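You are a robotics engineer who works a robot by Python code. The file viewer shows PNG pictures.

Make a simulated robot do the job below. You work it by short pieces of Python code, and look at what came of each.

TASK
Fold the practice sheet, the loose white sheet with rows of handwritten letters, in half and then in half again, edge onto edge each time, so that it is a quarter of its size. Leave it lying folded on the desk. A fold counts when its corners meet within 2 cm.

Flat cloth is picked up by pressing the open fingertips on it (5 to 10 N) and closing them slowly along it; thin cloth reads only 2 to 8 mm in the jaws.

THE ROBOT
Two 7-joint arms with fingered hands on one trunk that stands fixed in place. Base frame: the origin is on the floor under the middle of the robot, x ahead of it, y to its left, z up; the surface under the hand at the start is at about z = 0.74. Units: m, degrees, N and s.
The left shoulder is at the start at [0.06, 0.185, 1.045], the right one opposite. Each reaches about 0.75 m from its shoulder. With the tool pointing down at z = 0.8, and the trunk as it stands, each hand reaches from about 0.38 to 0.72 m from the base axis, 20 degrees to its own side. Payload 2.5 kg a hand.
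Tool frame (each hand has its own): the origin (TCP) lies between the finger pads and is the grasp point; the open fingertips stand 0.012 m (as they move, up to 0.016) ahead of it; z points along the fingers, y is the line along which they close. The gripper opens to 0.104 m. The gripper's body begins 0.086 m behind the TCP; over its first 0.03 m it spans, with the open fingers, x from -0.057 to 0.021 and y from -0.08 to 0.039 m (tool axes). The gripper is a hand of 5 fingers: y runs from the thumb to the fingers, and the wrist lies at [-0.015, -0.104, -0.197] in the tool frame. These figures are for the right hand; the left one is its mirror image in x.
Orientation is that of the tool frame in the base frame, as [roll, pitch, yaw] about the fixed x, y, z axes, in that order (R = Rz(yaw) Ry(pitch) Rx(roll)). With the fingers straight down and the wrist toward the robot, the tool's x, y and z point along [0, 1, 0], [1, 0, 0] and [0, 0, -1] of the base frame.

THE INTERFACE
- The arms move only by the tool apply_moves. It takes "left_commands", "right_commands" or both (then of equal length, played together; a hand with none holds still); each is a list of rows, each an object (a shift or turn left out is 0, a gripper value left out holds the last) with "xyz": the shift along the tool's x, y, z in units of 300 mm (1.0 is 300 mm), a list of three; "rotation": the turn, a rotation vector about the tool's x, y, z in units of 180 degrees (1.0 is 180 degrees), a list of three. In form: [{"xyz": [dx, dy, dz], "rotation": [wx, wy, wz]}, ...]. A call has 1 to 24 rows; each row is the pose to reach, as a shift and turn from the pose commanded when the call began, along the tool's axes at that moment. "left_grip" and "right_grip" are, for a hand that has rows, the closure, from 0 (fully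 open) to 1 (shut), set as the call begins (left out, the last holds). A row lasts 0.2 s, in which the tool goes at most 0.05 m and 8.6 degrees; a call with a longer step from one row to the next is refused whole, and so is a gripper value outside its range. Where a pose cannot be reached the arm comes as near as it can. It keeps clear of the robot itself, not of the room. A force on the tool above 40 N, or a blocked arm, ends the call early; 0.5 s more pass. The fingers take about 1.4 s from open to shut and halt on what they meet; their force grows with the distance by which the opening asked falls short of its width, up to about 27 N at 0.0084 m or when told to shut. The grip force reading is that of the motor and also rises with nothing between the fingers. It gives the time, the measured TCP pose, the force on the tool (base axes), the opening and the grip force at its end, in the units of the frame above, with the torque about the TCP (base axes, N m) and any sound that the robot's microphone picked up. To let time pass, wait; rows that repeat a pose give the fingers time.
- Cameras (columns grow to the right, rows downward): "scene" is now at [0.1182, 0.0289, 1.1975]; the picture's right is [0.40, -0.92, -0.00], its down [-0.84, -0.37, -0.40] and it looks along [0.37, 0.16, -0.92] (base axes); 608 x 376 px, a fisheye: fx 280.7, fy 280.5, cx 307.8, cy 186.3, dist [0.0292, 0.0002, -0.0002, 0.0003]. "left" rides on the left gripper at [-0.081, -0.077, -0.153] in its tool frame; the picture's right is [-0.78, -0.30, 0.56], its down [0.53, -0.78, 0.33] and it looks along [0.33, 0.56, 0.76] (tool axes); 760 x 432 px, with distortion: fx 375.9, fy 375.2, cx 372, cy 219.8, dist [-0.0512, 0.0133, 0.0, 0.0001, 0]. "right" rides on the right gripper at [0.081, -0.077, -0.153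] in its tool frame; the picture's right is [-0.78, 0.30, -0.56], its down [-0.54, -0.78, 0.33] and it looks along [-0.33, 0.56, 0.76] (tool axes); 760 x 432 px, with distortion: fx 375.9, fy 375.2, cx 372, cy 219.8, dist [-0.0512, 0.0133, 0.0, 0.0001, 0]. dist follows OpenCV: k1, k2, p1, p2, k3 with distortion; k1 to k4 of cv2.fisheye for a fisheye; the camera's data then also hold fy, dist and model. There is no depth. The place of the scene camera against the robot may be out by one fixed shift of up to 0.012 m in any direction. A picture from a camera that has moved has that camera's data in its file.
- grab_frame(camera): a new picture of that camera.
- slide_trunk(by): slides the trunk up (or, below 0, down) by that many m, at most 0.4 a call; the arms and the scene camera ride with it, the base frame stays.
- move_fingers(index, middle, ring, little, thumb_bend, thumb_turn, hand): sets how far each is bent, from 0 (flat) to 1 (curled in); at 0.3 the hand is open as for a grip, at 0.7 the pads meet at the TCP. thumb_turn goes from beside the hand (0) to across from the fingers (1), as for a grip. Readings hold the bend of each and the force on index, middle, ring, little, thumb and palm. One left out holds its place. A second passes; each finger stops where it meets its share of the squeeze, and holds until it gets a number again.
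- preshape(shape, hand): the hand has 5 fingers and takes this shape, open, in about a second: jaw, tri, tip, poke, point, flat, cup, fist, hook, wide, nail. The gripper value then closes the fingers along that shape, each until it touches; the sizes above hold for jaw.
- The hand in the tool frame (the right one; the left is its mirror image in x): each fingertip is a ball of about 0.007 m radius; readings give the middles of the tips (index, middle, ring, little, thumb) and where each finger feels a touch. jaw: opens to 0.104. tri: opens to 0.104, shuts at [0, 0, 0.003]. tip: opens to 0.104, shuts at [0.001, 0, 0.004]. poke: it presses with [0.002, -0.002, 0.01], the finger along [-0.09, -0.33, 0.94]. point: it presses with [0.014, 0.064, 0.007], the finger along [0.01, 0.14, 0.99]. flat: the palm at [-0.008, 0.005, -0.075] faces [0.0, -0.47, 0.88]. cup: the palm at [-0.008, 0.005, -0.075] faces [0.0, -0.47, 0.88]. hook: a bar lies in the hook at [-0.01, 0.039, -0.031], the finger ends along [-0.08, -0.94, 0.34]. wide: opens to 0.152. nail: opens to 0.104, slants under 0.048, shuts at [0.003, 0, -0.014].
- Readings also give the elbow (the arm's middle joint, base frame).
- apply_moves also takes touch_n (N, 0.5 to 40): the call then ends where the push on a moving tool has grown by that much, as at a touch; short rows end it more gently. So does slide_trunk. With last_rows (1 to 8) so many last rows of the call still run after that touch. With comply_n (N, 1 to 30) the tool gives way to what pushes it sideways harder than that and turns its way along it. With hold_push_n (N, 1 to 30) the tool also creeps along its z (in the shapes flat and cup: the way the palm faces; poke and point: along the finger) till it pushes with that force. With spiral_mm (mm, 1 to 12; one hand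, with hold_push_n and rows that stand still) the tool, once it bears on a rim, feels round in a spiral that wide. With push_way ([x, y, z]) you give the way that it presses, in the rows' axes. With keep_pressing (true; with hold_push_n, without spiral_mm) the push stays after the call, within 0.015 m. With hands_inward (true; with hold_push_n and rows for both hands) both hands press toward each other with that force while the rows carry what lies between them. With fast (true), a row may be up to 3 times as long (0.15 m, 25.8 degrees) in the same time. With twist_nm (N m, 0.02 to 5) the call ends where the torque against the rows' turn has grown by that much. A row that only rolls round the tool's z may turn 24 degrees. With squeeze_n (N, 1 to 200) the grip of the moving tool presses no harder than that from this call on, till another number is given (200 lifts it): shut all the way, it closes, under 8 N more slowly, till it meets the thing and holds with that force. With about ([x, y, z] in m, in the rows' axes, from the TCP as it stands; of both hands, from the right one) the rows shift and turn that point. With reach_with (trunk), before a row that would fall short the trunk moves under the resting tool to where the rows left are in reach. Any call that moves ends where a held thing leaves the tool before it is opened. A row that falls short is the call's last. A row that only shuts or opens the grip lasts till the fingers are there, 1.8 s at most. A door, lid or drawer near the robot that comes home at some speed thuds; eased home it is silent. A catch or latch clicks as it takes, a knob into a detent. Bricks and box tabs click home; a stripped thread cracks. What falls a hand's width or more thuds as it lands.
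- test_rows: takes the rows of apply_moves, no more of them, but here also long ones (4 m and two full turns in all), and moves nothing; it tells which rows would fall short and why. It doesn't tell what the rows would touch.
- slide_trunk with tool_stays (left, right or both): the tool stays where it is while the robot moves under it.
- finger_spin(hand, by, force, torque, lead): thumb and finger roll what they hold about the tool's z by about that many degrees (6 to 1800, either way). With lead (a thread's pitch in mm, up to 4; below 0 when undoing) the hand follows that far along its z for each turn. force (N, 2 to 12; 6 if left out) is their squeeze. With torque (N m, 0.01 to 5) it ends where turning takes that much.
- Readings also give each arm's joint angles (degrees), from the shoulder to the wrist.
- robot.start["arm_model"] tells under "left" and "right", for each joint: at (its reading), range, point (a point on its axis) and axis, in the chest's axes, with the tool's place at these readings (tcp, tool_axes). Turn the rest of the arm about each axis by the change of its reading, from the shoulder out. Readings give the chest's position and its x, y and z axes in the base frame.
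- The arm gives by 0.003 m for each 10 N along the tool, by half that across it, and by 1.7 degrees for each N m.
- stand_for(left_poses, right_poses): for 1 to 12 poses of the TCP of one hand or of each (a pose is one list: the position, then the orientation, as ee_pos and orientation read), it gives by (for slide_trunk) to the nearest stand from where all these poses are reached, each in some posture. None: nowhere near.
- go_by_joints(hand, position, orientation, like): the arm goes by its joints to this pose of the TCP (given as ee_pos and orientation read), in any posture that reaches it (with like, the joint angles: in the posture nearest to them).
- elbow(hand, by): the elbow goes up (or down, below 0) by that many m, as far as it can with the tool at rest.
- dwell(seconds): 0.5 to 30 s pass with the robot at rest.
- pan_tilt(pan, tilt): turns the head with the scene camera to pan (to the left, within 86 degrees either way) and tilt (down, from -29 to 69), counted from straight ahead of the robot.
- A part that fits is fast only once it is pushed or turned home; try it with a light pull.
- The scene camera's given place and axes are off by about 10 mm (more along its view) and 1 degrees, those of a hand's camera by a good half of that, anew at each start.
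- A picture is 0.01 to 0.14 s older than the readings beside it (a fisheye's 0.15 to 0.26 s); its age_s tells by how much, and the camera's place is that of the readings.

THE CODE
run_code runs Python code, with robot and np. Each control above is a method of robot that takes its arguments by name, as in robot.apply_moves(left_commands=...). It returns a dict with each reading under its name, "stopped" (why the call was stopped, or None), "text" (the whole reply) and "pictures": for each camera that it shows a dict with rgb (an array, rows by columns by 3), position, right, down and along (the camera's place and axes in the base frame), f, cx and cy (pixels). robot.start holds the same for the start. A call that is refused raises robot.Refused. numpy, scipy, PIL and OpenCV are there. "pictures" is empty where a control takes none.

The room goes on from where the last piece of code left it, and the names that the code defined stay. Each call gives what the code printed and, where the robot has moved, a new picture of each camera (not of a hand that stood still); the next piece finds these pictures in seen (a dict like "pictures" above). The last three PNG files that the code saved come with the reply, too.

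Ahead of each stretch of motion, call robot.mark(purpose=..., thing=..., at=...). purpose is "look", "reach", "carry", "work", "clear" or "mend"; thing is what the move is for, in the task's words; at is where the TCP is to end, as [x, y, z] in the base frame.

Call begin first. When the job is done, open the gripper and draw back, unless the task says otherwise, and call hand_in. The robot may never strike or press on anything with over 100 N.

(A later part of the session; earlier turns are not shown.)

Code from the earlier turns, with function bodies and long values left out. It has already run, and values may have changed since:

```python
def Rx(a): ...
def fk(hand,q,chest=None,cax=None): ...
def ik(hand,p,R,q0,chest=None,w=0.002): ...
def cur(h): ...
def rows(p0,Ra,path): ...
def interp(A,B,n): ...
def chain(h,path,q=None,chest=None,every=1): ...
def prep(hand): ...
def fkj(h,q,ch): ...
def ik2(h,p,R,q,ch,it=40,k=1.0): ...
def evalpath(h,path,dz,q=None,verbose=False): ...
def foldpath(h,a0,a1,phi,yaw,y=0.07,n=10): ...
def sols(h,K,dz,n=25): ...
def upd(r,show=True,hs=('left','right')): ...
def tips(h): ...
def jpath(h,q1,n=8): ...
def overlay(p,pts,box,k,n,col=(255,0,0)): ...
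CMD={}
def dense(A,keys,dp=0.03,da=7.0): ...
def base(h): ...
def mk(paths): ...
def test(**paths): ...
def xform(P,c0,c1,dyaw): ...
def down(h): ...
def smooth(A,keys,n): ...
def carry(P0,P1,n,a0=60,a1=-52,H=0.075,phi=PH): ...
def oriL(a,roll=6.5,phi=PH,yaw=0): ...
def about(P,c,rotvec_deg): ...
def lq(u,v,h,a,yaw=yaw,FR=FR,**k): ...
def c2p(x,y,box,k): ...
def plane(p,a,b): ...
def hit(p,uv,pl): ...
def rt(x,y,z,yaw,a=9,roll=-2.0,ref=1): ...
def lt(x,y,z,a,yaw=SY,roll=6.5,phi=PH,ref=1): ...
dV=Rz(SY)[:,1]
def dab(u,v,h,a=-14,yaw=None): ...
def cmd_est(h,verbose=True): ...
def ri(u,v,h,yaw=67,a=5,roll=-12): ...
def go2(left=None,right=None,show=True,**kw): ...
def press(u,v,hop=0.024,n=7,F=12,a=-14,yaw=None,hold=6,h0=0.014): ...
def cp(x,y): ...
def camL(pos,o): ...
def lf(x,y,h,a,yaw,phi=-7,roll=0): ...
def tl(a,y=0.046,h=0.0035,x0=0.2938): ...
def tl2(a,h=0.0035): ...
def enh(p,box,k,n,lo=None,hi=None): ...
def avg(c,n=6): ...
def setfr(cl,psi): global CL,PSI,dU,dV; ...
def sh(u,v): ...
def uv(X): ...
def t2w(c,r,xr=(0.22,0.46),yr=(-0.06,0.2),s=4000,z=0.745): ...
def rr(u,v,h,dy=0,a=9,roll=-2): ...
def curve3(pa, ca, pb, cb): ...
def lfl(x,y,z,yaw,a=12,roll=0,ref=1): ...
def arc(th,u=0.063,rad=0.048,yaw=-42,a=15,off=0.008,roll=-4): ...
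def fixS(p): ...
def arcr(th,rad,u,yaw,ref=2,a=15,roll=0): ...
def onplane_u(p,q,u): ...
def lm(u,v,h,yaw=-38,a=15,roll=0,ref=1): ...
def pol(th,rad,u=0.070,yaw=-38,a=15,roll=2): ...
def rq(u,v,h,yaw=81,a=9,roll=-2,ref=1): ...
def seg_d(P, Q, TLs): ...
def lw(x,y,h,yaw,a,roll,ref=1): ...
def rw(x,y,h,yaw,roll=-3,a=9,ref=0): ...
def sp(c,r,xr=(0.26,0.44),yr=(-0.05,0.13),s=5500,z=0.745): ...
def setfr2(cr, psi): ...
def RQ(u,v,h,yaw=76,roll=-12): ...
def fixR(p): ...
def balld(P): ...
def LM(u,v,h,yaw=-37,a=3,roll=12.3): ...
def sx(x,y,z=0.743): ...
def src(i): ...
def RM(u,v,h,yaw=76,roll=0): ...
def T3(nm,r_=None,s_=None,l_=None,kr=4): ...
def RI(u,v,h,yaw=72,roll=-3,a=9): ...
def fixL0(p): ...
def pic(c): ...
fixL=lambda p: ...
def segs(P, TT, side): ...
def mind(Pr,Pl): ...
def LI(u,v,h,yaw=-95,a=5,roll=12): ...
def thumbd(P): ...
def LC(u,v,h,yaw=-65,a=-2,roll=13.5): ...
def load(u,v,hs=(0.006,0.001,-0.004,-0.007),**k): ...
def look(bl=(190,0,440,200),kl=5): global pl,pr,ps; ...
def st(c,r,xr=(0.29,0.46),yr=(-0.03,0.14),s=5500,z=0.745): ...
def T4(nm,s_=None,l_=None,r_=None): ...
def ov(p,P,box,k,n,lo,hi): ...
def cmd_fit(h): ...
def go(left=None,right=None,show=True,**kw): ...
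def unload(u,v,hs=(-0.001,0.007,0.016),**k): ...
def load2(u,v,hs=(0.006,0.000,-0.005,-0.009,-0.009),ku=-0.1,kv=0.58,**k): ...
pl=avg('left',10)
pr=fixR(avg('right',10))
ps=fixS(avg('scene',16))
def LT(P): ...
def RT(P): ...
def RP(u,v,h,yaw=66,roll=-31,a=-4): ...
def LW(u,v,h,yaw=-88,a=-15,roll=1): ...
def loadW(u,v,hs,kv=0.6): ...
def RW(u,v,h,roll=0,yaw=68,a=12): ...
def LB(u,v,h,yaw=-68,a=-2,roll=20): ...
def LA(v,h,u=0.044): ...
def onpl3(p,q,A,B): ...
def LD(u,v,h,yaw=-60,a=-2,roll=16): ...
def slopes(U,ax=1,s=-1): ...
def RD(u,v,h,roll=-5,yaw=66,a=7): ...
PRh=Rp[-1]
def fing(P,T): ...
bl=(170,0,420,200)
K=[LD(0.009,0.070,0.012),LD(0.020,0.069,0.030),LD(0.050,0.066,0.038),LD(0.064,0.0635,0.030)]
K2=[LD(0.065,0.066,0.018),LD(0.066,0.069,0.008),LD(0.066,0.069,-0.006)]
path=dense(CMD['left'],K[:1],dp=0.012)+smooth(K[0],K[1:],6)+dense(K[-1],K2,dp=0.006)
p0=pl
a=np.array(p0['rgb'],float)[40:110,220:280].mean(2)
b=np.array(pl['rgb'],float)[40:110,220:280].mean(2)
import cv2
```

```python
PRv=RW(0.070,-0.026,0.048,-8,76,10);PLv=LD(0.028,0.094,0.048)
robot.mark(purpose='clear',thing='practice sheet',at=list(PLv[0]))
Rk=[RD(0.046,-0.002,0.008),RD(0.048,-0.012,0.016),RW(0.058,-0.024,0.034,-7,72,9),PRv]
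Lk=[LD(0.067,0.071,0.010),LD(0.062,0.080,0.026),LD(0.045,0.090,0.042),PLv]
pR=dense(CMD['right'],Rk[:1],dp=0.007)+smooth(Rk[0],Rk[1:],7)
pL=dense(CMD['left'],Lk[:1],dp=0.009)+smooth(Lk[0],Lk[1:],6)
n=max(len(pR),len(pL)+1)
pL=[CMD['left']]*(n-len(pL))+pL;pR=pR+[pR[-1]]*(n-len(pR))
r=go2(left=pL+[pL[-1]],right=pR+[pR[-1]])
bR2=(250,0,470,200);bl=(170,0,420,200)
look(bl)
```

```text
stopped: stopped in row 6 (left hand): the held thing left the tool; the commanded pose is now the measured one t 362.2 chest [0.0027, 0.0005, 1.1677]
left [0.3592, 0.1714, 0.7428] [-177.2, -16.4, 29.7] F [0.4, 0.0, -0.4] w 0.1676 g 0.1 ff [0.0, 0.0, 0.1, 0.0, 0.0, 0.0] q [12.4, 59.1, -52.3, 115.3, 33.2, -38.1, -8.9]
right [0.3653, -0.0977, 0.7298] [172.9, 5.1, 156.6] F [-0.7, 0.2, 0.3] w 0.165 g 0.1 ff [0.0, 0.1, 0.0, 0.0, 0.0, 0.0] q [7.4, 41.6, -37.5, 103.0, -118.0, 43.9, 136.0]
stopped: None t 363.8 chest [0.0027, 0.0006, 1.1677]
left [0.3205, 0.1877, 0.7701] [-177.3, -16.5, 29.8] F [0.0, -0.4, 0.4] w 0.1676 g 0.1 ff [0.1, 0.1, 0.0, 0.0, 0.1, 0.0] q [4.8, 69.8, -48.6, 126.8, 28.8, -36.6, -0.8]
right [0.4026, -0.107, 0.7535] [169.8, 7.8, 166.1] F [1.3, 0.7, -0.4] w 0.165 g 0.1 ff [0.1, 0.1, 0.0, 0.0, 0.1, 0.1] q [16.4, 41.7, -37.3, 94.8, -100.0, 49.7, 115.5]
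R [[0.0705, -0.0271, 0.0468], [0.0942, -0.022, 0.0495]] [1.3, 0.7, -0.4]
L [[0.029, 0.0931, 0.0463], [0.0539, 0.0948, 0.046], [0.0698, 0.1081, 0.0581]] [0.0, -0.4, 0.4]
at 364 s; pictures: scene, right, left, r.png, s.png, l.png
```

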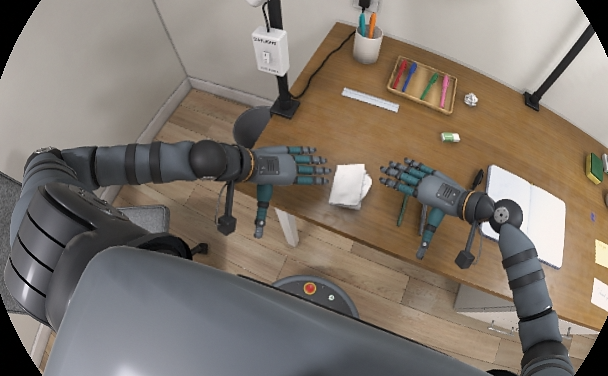

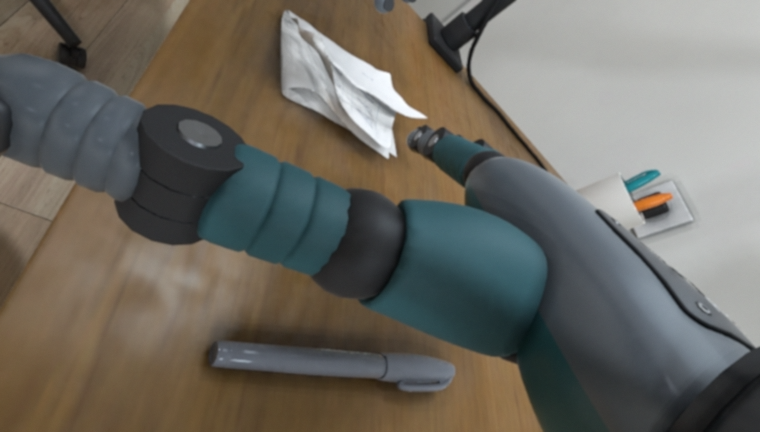

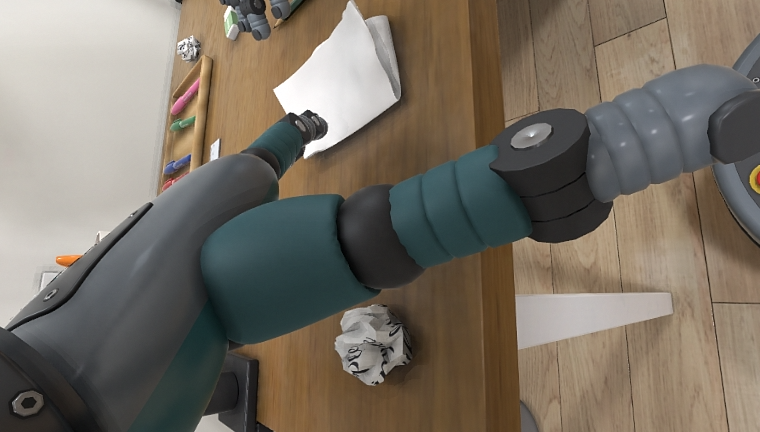

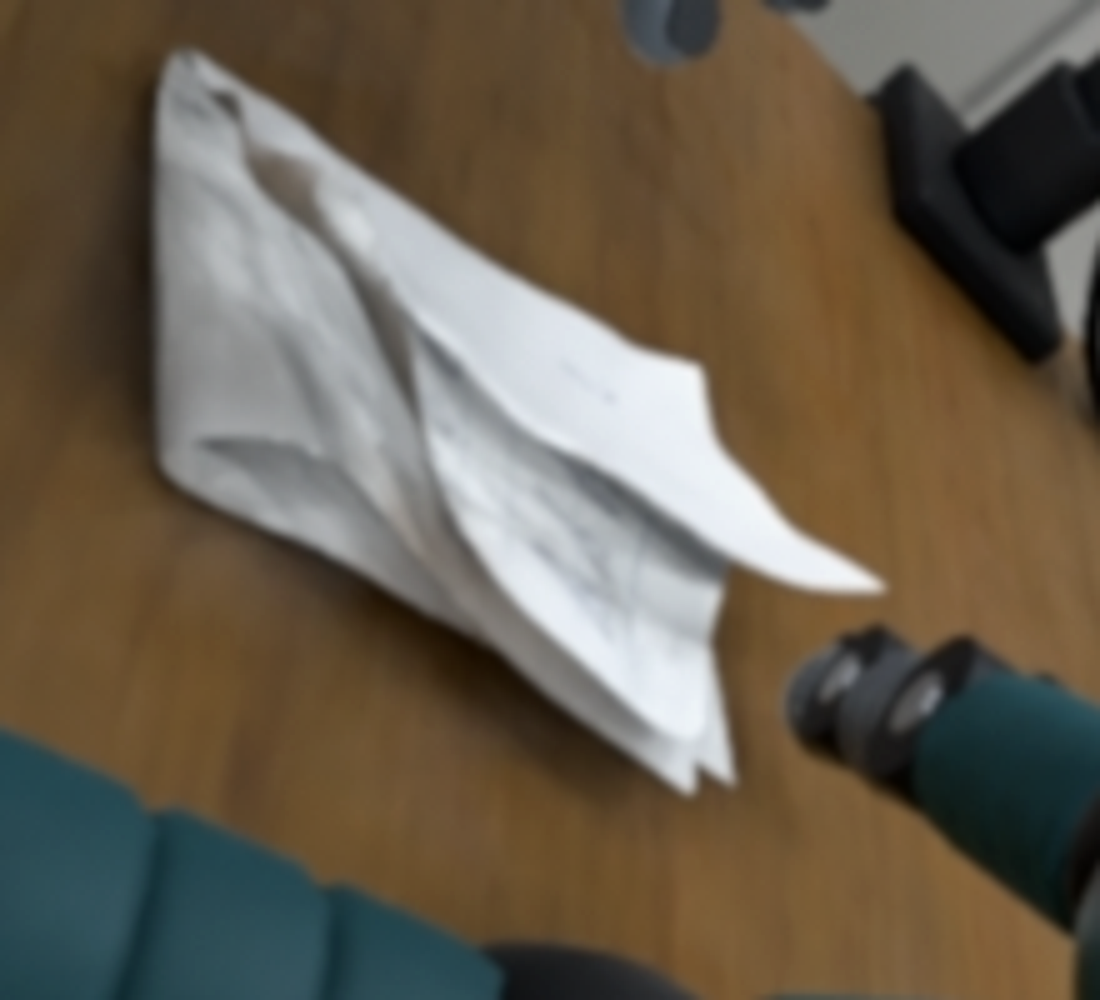

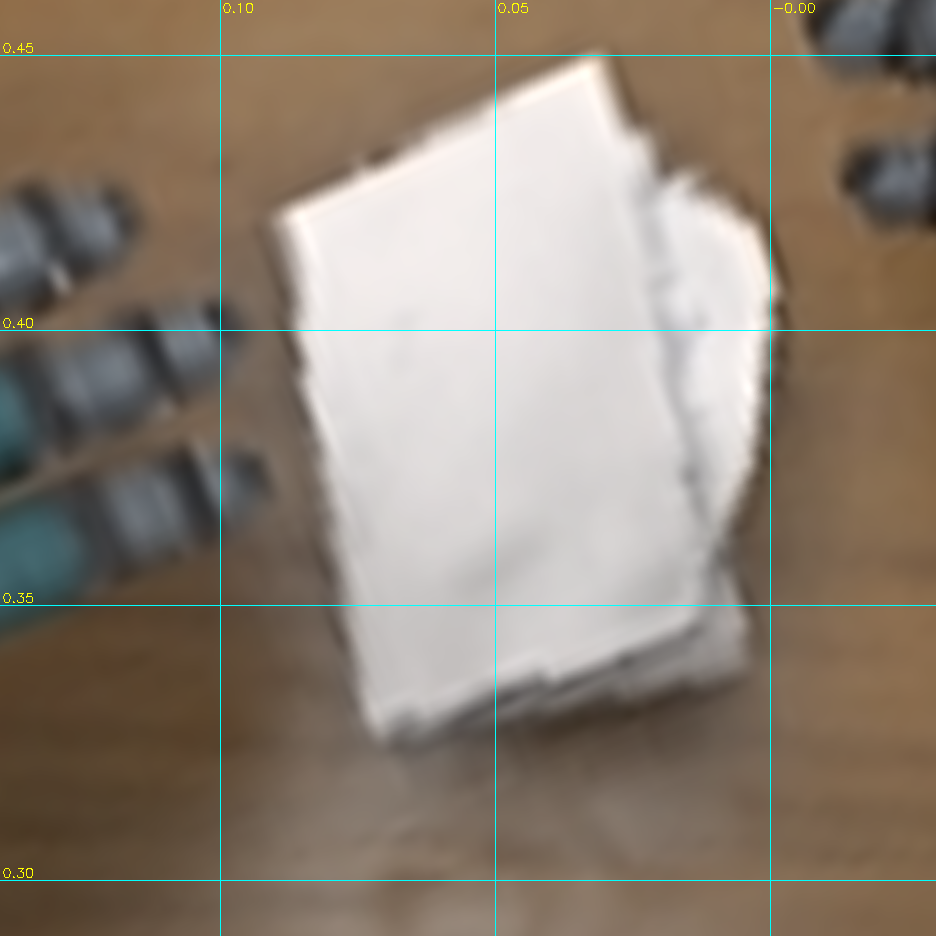

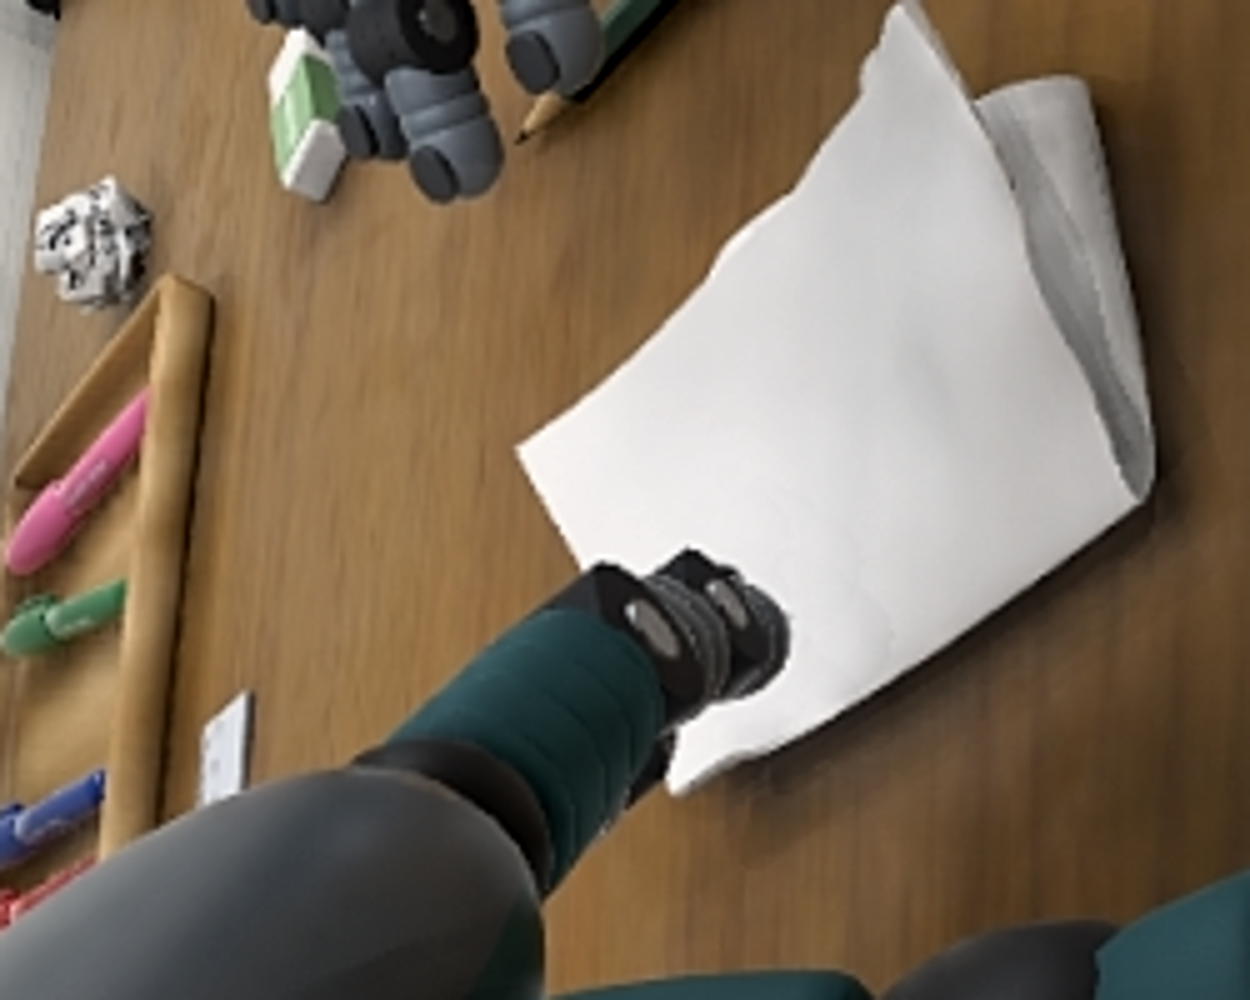

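```python
LLp=T4('LL',s_=(600,57),l_=(517,447),r_=(886,588))
T4('LL lr',l_=(517,447),r_=(886,588))
CRp=T4('CR',s_=(745,668),l_=(1080,78),r_=(165,470))
CLp=T4('CL',s_=(700,615),l_=(900,0),r_=(335,205))
T4('fold spine',s_=(380,738),l_=(1148,497),r_=(185,52))
T4('fold far',s_=(278,212),l_=(675,793),r_=(700,368))
T4('LR?',s_=(640,135),r_=(735,785))
T4('UR?',s_=(690,178),r_=(692,795))
T4('UL?',s_=(765,235),r_=(695,735))
T4('UL??',s_=(690,178),r_=(695,735))
enh(pr,(330,60,440,170),10,'r2.png',60,255)
```

```text
LL [0.0996 0.0208 0.0396] [array([ 0.2, -1.2]), array([ 1.6, -1.4]), array([-1.7, -1.2])]
LL lr [0.1016 0.021  0.0398] [array([0.2, 0. ]), array([ 0.2, -0.1])]
CR [0.0048 0.0034 0.0053] [array([ 0.9, -0.6]), array([2.9, 0.9]), array([ 0.4, -2.6])]
CL [0.0023 0.0136 0.0392] [array([ 0.7, -0.9]), array([2.8, 0.3]), array([-0.6, -2.5])]
fold spine [-0.0021  0.073   0.01  ] [array([-0.2, -0.9]), array([-0.3, -1.5]), array([-2.5, -0.1])]
fold far [0.0898 0.0792 0.0191] [array([ 0.3, -0.9]), array([-0.2, -0.6]), array([-2.5, -0.7])]
LR? [0.1053 0.0116 0.0031] [array([ 0.8, -0.9]), array([-3.1, -1.5])]
UR? [0.0956 0.0038 0.0032] [array([ 0.5, -0.6]), array([-2.2, -1.1])]
UL? [ 0.0757 -0.0071  0.0199] [array([ 0.7, -0.8]), array([-3.2, -1.5])]
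UL?? [0.0894 0.0053 0.0116] [array([ 0.1, -0.1]), array([-0.2, -0.1])]
at 364 s; pictures: r2.png
```

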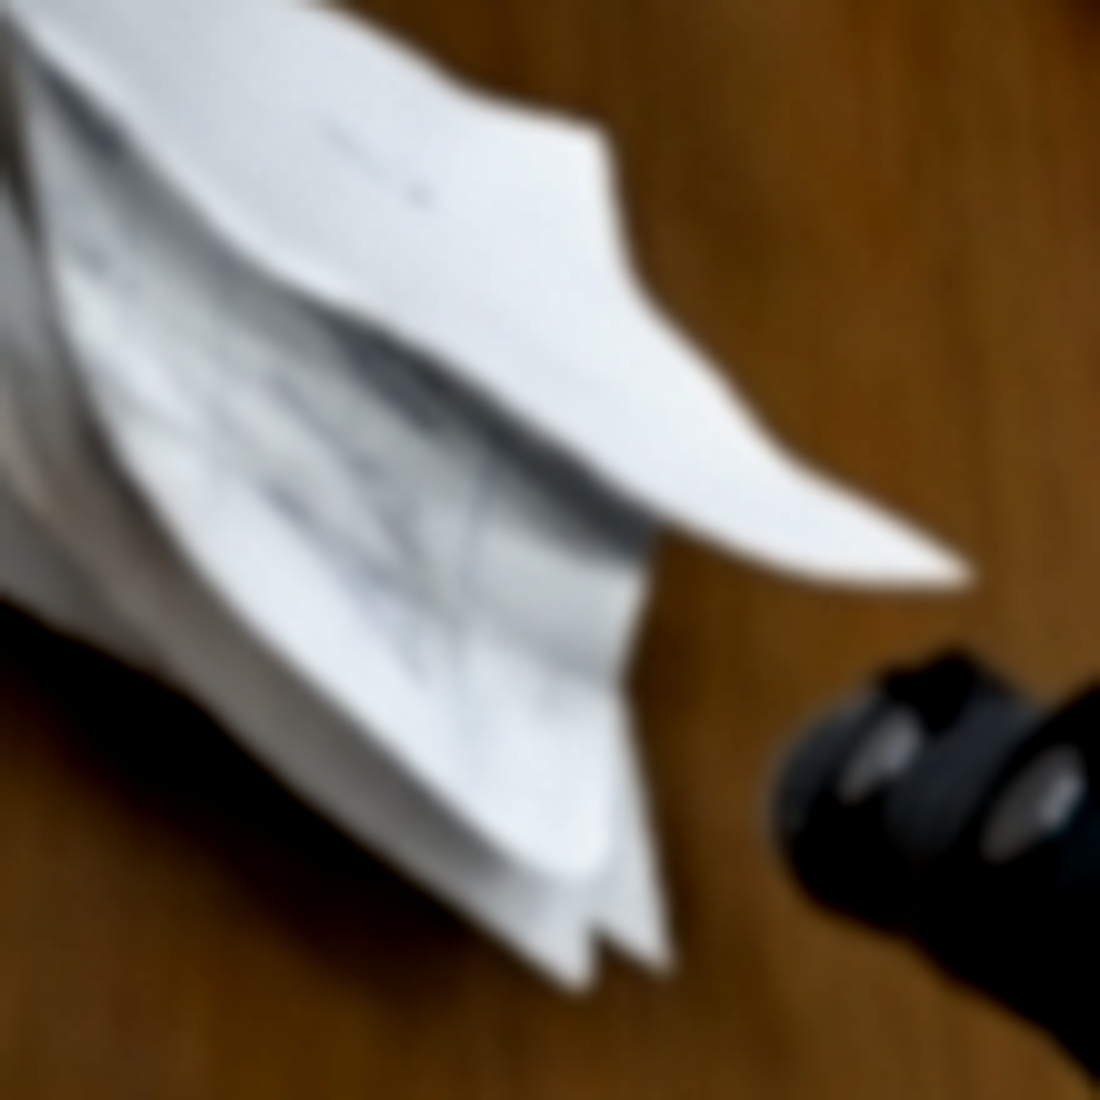

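```python
print(uv(pl['position']),uv(pr['position']),uv(ps['position']))
enh(pl,(320,0,420,115),9,'l2.png',90,255)
enh(pr,(265,0,345,110),10,'r2.png',60,255)
```

```text
[[-0.1338  0.204   0.1581]] [[-0.0739 -0.1749  0.1382]] [[-0.2141  0.0539  0.5805]]
at 364 s; pictures: l2.png, r2.png
```

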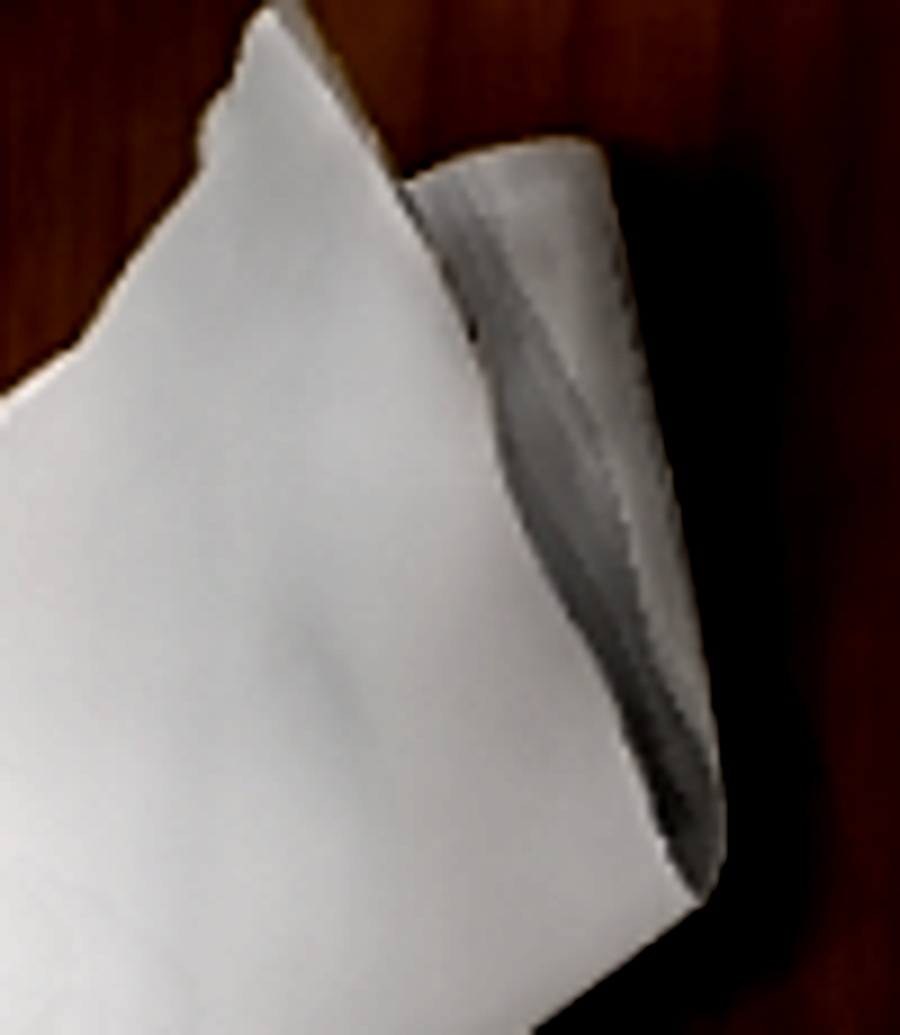

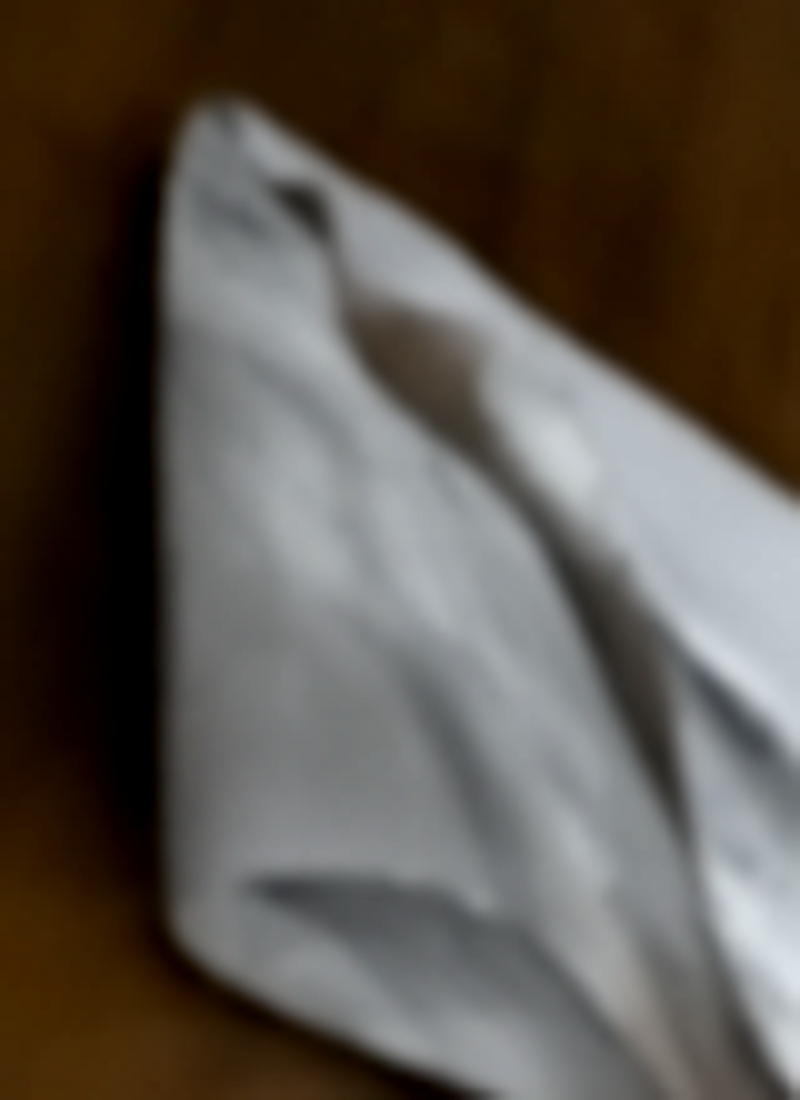

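```python
def cr(L): return [c2p(*q,bR2,5) for q in L]
def cs_(L): return [st(*q) for q in L]
def cl_(L): return [c2p(*q,bl,5) for q in L]
inner_top_r=[(412,335),(425,430),(445,495),(470,545),(510,595),(560,640),(620,695),(665,728),(692,738),(705,715),(712,640)]
inner_top_s=[(700,590),(715,540),(740,490),(755,450),(763,380),(770,300),(765,245),(745,215),(690,178),(660,190)]
o=curve3(pr,cr(inner_top_r),ps,cs_(inner_top_s));print(np.round(np.c_[uv(o[:,:3]),o[:,3]],4))
outer_r=[(415,320),(470,370),(530,430),(600,468),(660,510),(725,555),(800,588),(886,588)]
outer_s=[(700,615),(700,540),(690,470),(675,380),(660,290),(645,200),(620,120),(600,57)]
o=curve3(pr,cr(outer_r),ps,cs_(outer_s));print(np.round(np.c_[uv(o[:,:3]),o[:,3]],4))
def onv(p,q,v): return uv(hit(p,q,(np.r_[dV,0],np.r_[sh(0.05,v),0.74])))[0]
for q in [(205,443),(270,440),(320,455),(360,490),(400,535),(450,595),(500,655),(570,710),(692,795)]:
    print(q,[np.round(onv(pr,c2p(*q,bR2,5),v),4).tolist() for v in (0.003,-0.002)])
enh(pr,(275,20,420,170),8,'r2.png',120,255)
```

```text
[[ 0.0177  0.008   0.0342  0.0426]
 [ 0.0254  0.0043  0.0274  0.0194]
 [ 0.0318  0.0015  0.0235  0.043 ]
 [ 0.038  -0.0005  0.0209  0.067 ]
 [ 0.046  -0.0023  0.0194  0.0128]
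 [ 0.0548 -0.0042  0.0191  0.1266]
 [ 0.0663 -0.0059  0.0182  0.049 ]
 [ 0.0768 -0.0043  0.0167  0.0095]
 [ 0.0896  0.0052  0.0109  0.173 ]
 [ 0.0875  0.0055  0.0152  0.6793]
 [ 0.0711 -0.0021  0.0306  0.0085]]
[[0.019  0.0127 0.0334 0.0484]
 [0.0284 0.0129 0.0323 0.106 ]
 [0.04   0.0133 0.0304 0.0386]
 [0.0511 0.014  0.0316 0.0169]
 [0.0622 0.0145 0.0316 0.0304]
 [0.0749 0.0152 0.0317 0.102 ]
 [0.0899 0.0182 0.0329 0.0719]
 [0.0984 0.0198 0.0398 5.8449]]
(205, 443) [[0.0068, 0.003, 0.0101], [0.0045, -0.002, 0.0137]]
(270, 440) [[0.0121, 0.003, 0.0154], [0.0097, -0.002, 0.0188]]
(320, 455) [[0.0178, 0.003, 0.0174], [0.0152, -0.002, 0.0208]]
(360, 490) [[0.0246, 0.003, 0.0164], [0.0218, -0.002, 0.0199]]
(400, 535) [[0.0327, 0.003, 0.0142], [0.0297, -0.002, 0.0177]]
(450, 595) [[0.0439, 0.003, 0.0107], [0.0406, -0.002, 0.0143]]
(500, 655) [[0.056, 0.003, 0.0069], [0.0524, -0.002, 0.0106]]
(570, 710) [[0.0705, 0.003, 0.0053], [0.0665, -0.002, 0.0091]]
(692, 795) [[0.0969, 0.003, 0.004], [0.0921, -0.002, 0.0078]]
at 364 s; pictures: r2.png
```

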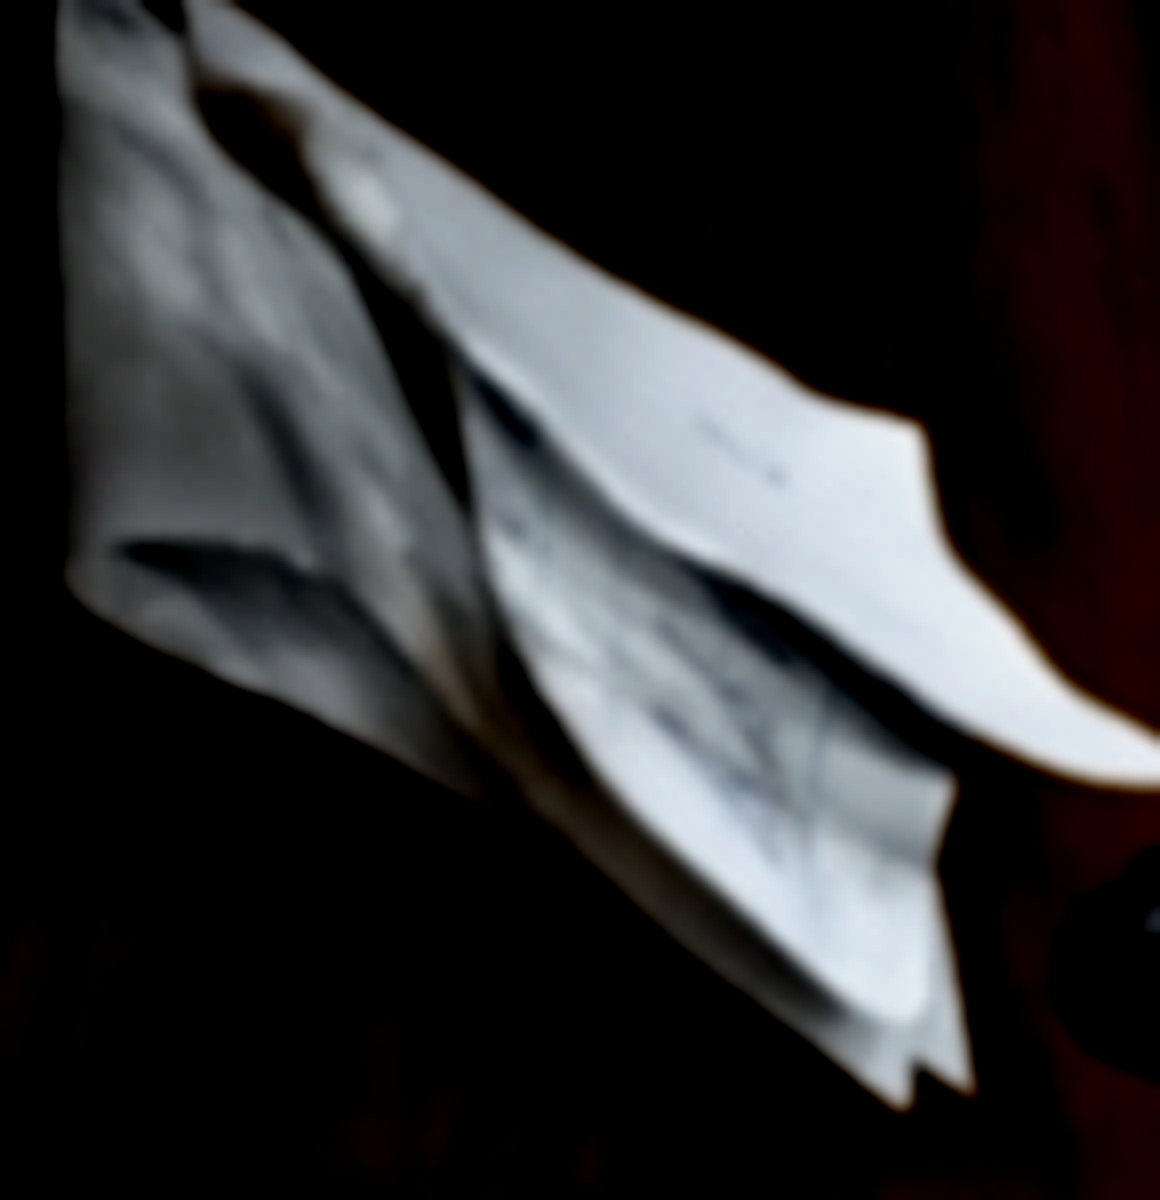

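```python
fl=[(1148,497),(1060,560),(980,615),(900,668),(820,720),(760,755),(715,775),(675,795)]
fs=[(378,740),(355,660),(340,560),(320,450),(302,380),(292,290),(278,212)]
o=curve3(pl,cl_(fl),ps,cs_(fs));print(np.round(np.c_[uv(o[:,:3]),o[:,3]],4))
F3=o[:,:3].copy()
org=sh(0.003,0.003);print(org)
setfr2(org,10.5)
print(np.round(uv(F3),4));print('LL,CR,CL',np.round(uv([LLp,CRp,CLp]),4))
for y in (68,72,74): print(y,RT(RW(0.06,0.05,0.010,0,y,12)).round(4).tolist())
for y in (-60,-56): print(y,LT(LD(0.06,0.085,0.008,y)).round(4).tolist())
for P in [RW(0.06,0.05,0.010,0,72,12),LD(0.06,0.085,0.008,-56)]:
    d=P[1]@np.array([0,0.78,0.62]);print(np.degrees(np.arcsin(-d[2]/np.linalg.norm(d))))
```

```text
[[-0.0011  0.073   0.0088  0.0516]
 [ 0.0133  0.0751  0.0103  0.023 ]
 [ 0.0287  0.0756  0.0104  0.1047]
 [ 0.0443  0.0767  0.0114  0.0525]
 [ 0.0599  0.0786  0.0137  0.0215]
 [ 0.0739  0.0786  0.0143  0.0771]
 [ 0.0825  0.079   0.0166  0.0577]
 [ 0.0882  0.0799  0.0193  2.875 ]]
[0.3387 0.0026]
[[0.0008 0.0701 0.0088]
 [0.0153 0.0712 0.0103]
 [0.0307 0.0707 0.0104]
 [0.0464 0.0706 0.0114]
 [0.062  0.0715 0.0137]
 [0.076  0.0704 0.0143]
 [0.0846 0.0702 0.0166]
 [0.0903 0.0708 0.0193]]
LL,CR,CL [[0.0976 0.011  0.0396]
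 [0.0018 0.0002 0.0053]
 [0.     0.0106 0.0392]]
68 [[0.06, 0.05, 0.01], [0.0862, 0.0492, 0.0095], [0.0981, 0.0292, 0.0128], [0.1038, -0.0012, 0.0212], [-0.0997, -0.0219, 0.0488]]
72 [[0.06, 0.05, 0.01], [0.0862, 0.051, 0.0095], [0.0994, 0.0319, 0.0128], [0.1073, 0.002, 0.0212], [-0.0943, -0.0329, 0.0488]]
74 [[0.06, 0.05, 0.01], [0.0861, 0.052, 0.0095], [0.1, 0.0333, 0.0128], [0.109, 0.0036, 0.0212], [-0.0913, -0.0382, 0.0488]]
-60 [[0.06, 0.085, 0.008], [0.0861, 0.0826, 0.0089], [0.1018, 0.098, 0.0195], [0.111, 0.1243, 0.0371], [-0.0896, 0.1746, 0.0453]]
-56 [[0.06, 0.085, 0.008], [0.0862, 0.0844, 0.0089], [0.1008, 0.1009, 0.0195], [0.1081, 0.1277, 0.0371], [-0.0954, 0.1639, 0.0453]]
26.480198248343008
38.61153149288132
at 364 s; pictures: none, as the robot has not moved
```

```python
def RE(u,v,h,roll=0,yaw=70.5,a=12): return RI(u,v,h,yaw,roll,a)
def LE(u,v,h,yaw=-55,a=-2,roll=15): return LC(u,v,h,yaw,a,roll)
print(RT(RE(0.047,-0.022,0.010)).round(4).tolist());print(LT(LE(0.047,0.078,0.0135)).round(4).tolist())
PLh=LE(0.047,0.0785,0.0135);PRh=RE(0.047,-0.0165,0.0105)
Lk=[LE(0.040,0.089,0.028),LE(0.046,0.084,0.016),PLh]
Rk=[RE(0.055,-0.029,0.030,-3,72,11),RE(0.048,-0.026,0.014),RE(0.047,-0.022,0.0105),PRh]
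print(balld(PLh),thumbd(PLh))
pL=smooth(CMD['left'],Lk,7);pR=smooth(CMD['right'],Rk,9);pL+= [PLh]*(len(pR)-len(pL))
robot.mark(purpose='mend',thing='practice sheet',at=list(PRh[0]))
r=go2(left=pL+[PLh],right=pR+[PRh])
bR2=(260,0,480,200);bl=(190,0,440,200)
look(bl)
```

```text
[[0.047, -0.022, 0.01], [0.0732, -0.0216, 0.0095], [0.0859, -0.0411, 0.0128], [0.093, -0.0713, 0.0212], [-0.1094, -0.1008, 0.0488]]
[[0.047, 0.078, 0.0135], [0.0732, 0.0778, 0.014], [0.0876, 0.0947, 0.0243], [0.0948, 0.1218, 0.0415], [-0.1092, 0.1545, 0.0527]]
0.081 0.102
stopped: None t 366.0 chest [0.0026, 0.0006, 1.1677]
left [0.33, 0.1765, 0.7371] [-177.5, -15.5, 34.8] F [-0.3, 0.1, 0.2] w 0.1676 g 0.0 ff [0.0, 0.0, 0.1, 0.0, 0.0, 0.0] q [3.6, 60.7, -48.8, 119.7, 22.7, -38.1, 2.4]
right [0.3697, -0.0893, 0.7116] [168.0, -0.3, 160.4] F [0.0, 0.0, -0.5] w 0.165 g 0.2 ff [0.0, 0.1, 0.0, 0.0, 0.0, 0.0] q [10.8, 38.2, -38.2, 90.4, -98.7, 45.0, 116.9]
R [[0.048, -0.0174, 0.0093], [0.0724, -0.0164, 0.0095]] [0.0, 0.0, -0.5]
L [[0.0481, 0.0773, 0.0139], [0.073, 0.0794, 0.0132], [0.0888, 0.0931, 0.0249]] [-0.3, 0.1, 0.2]
at 366 s; pictures: scene, right, left, r.png, s.png, l.png
```

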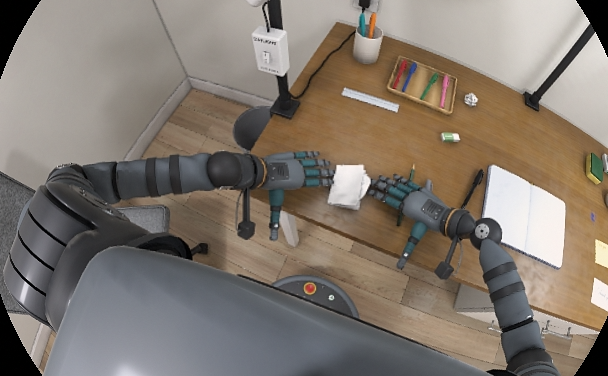

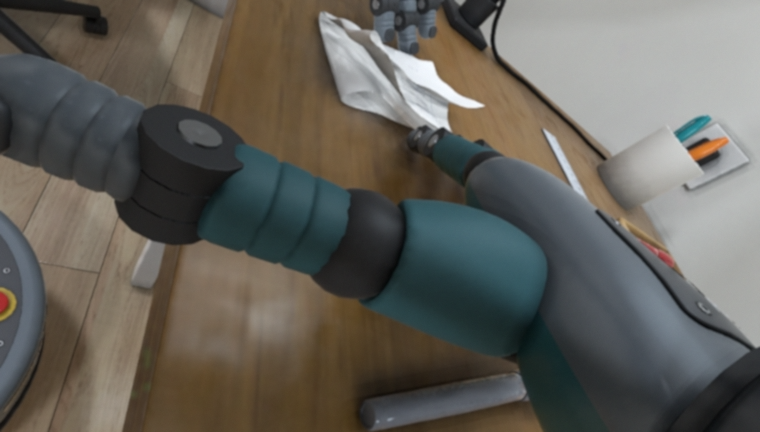

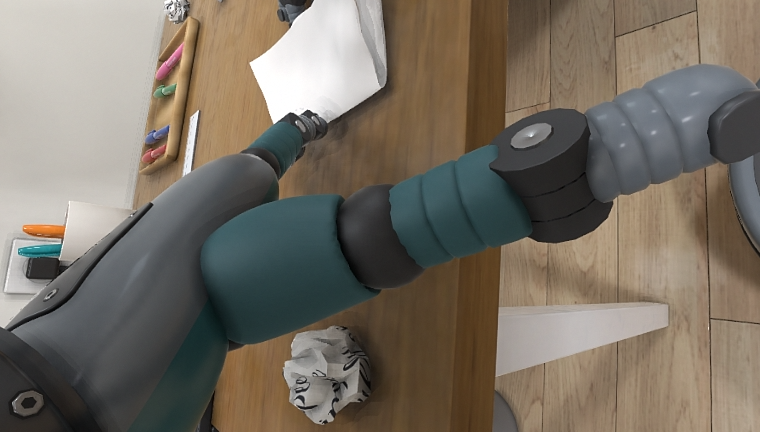

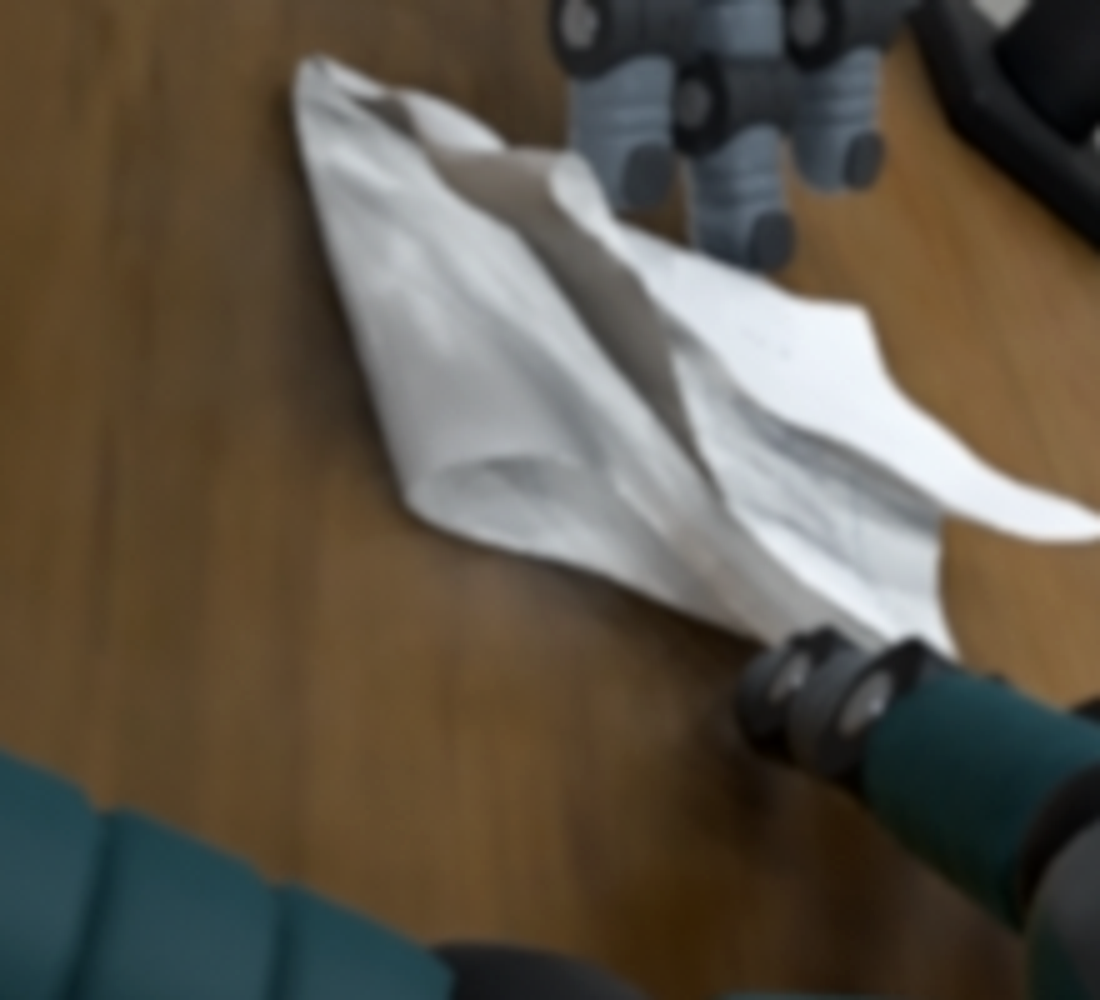

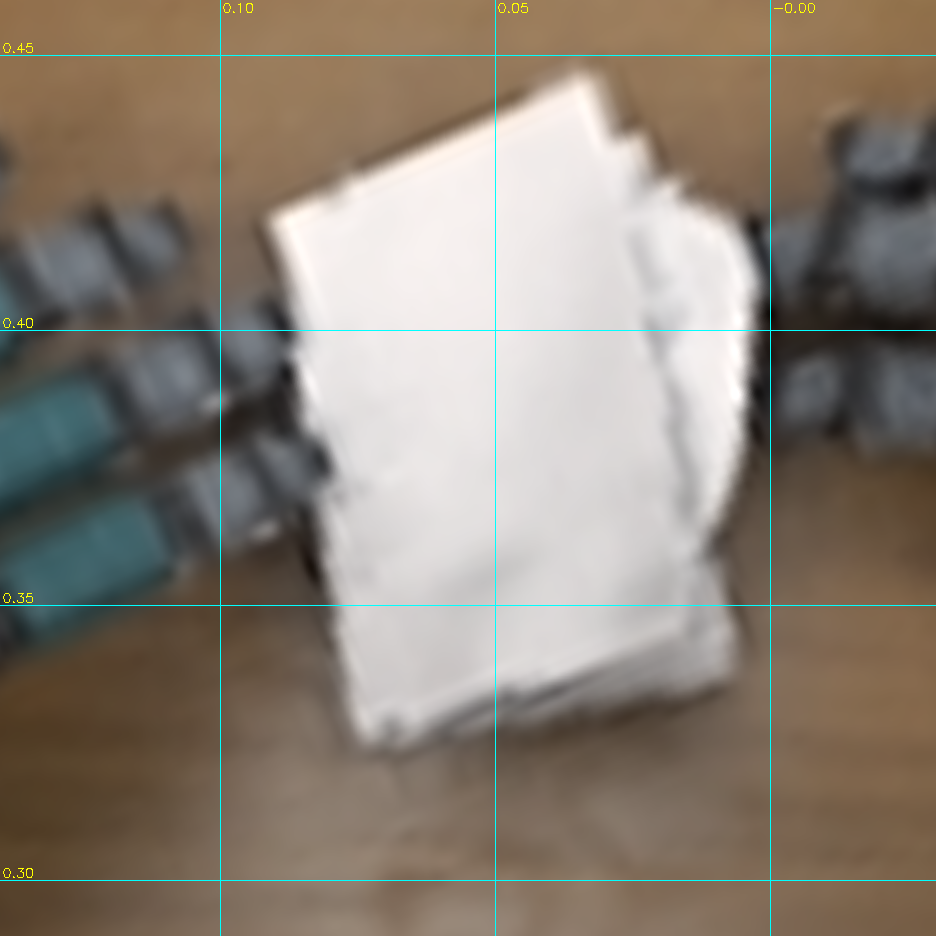

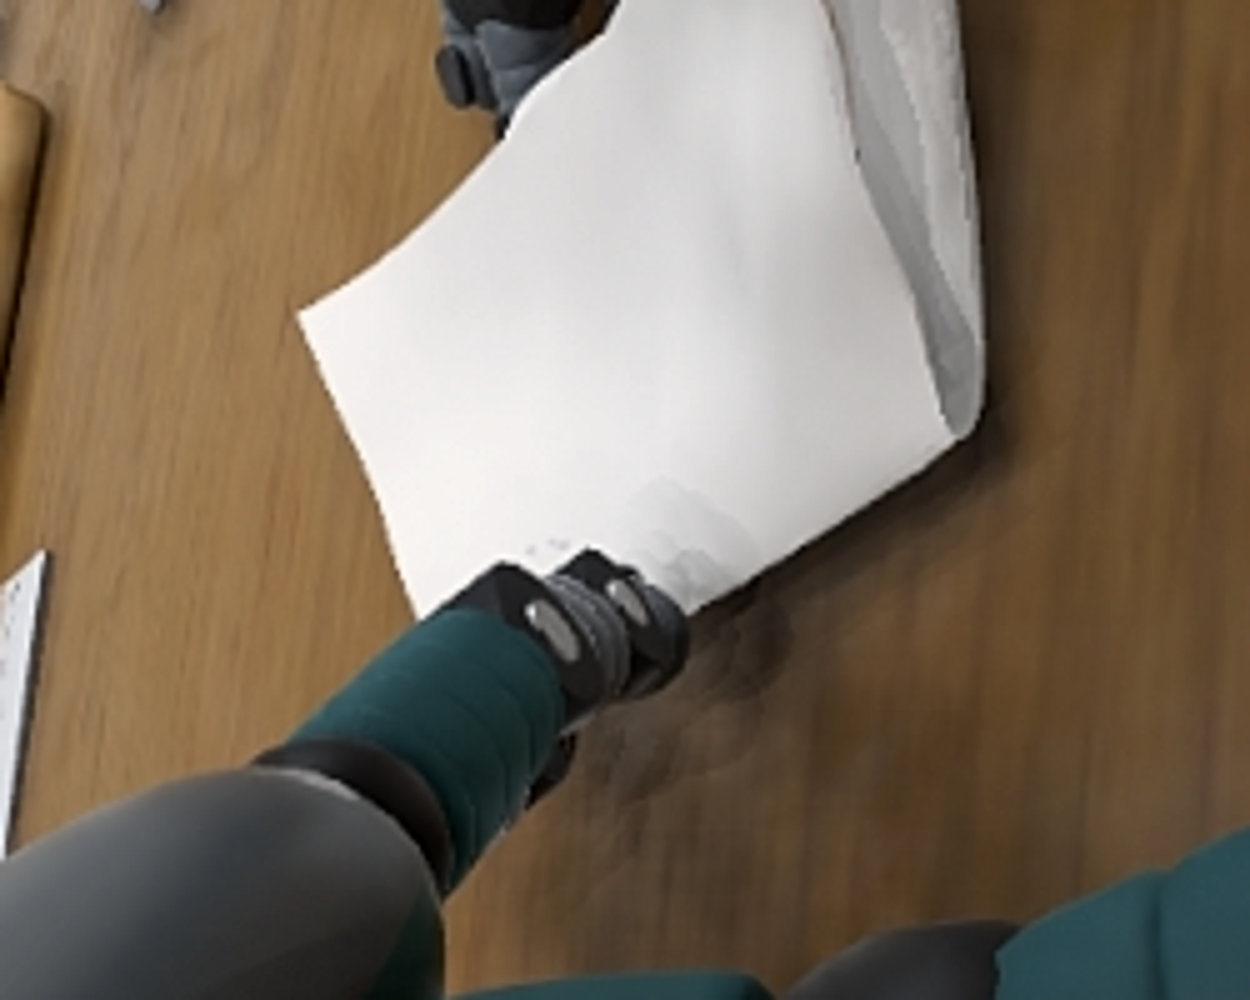

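```python
PRh=RE(0.047,-0.0095,0.0100)
robot.mark(purpose='mend',thing='practice sheet',at=list(PRh[0]))
pR=dense(CMD['right'],[PRh],dp=0.0025)
r=go2(left=[PLh]*(len(pR)+1),right=pR+[PRh])
look(bl)
```

```text
stopped: None t 367.1 chest [0.0026, 0.0005, 1.1677]
left [0.3299, 0.1765, 0.7371] [-177.5, -15.5, 34.8] F [0.1, -0.3, -0.1] w 0.1676 g 0.0 ff [0.0, 0.1, 0.1, 0.0, 0.1, 0.1] q [3.6, 60.7, -48.8, 119.7, 22.7, -38.1, 2.4]
right [0.3672, -0.0817, 0.7119] [167.9, -0.3, 160.4] F [-0.1, 0.8, 0.8] w 0.165 g 0.1 ff [0.1, 0.0, 0.1, 0.0, 0.1, 0.1] q [10.8, 37.6, -38.8, 91.1, -100.2, 44.5, 118.4]
R [[0.0469, -0.0095, 0.0097], [0.0713, -0.0086, 0.01]] [-0.1, 0.8, 0.8]
L [[0.048, 0.0773, 0.0139], [0.0729, 0.0794, 0.0132], [0.0887, 0.0931, 0.0249]] [0.1, -0.3, -0.1]
at 367 s; pictures: scene, right, r.png, s.png, l.png
```

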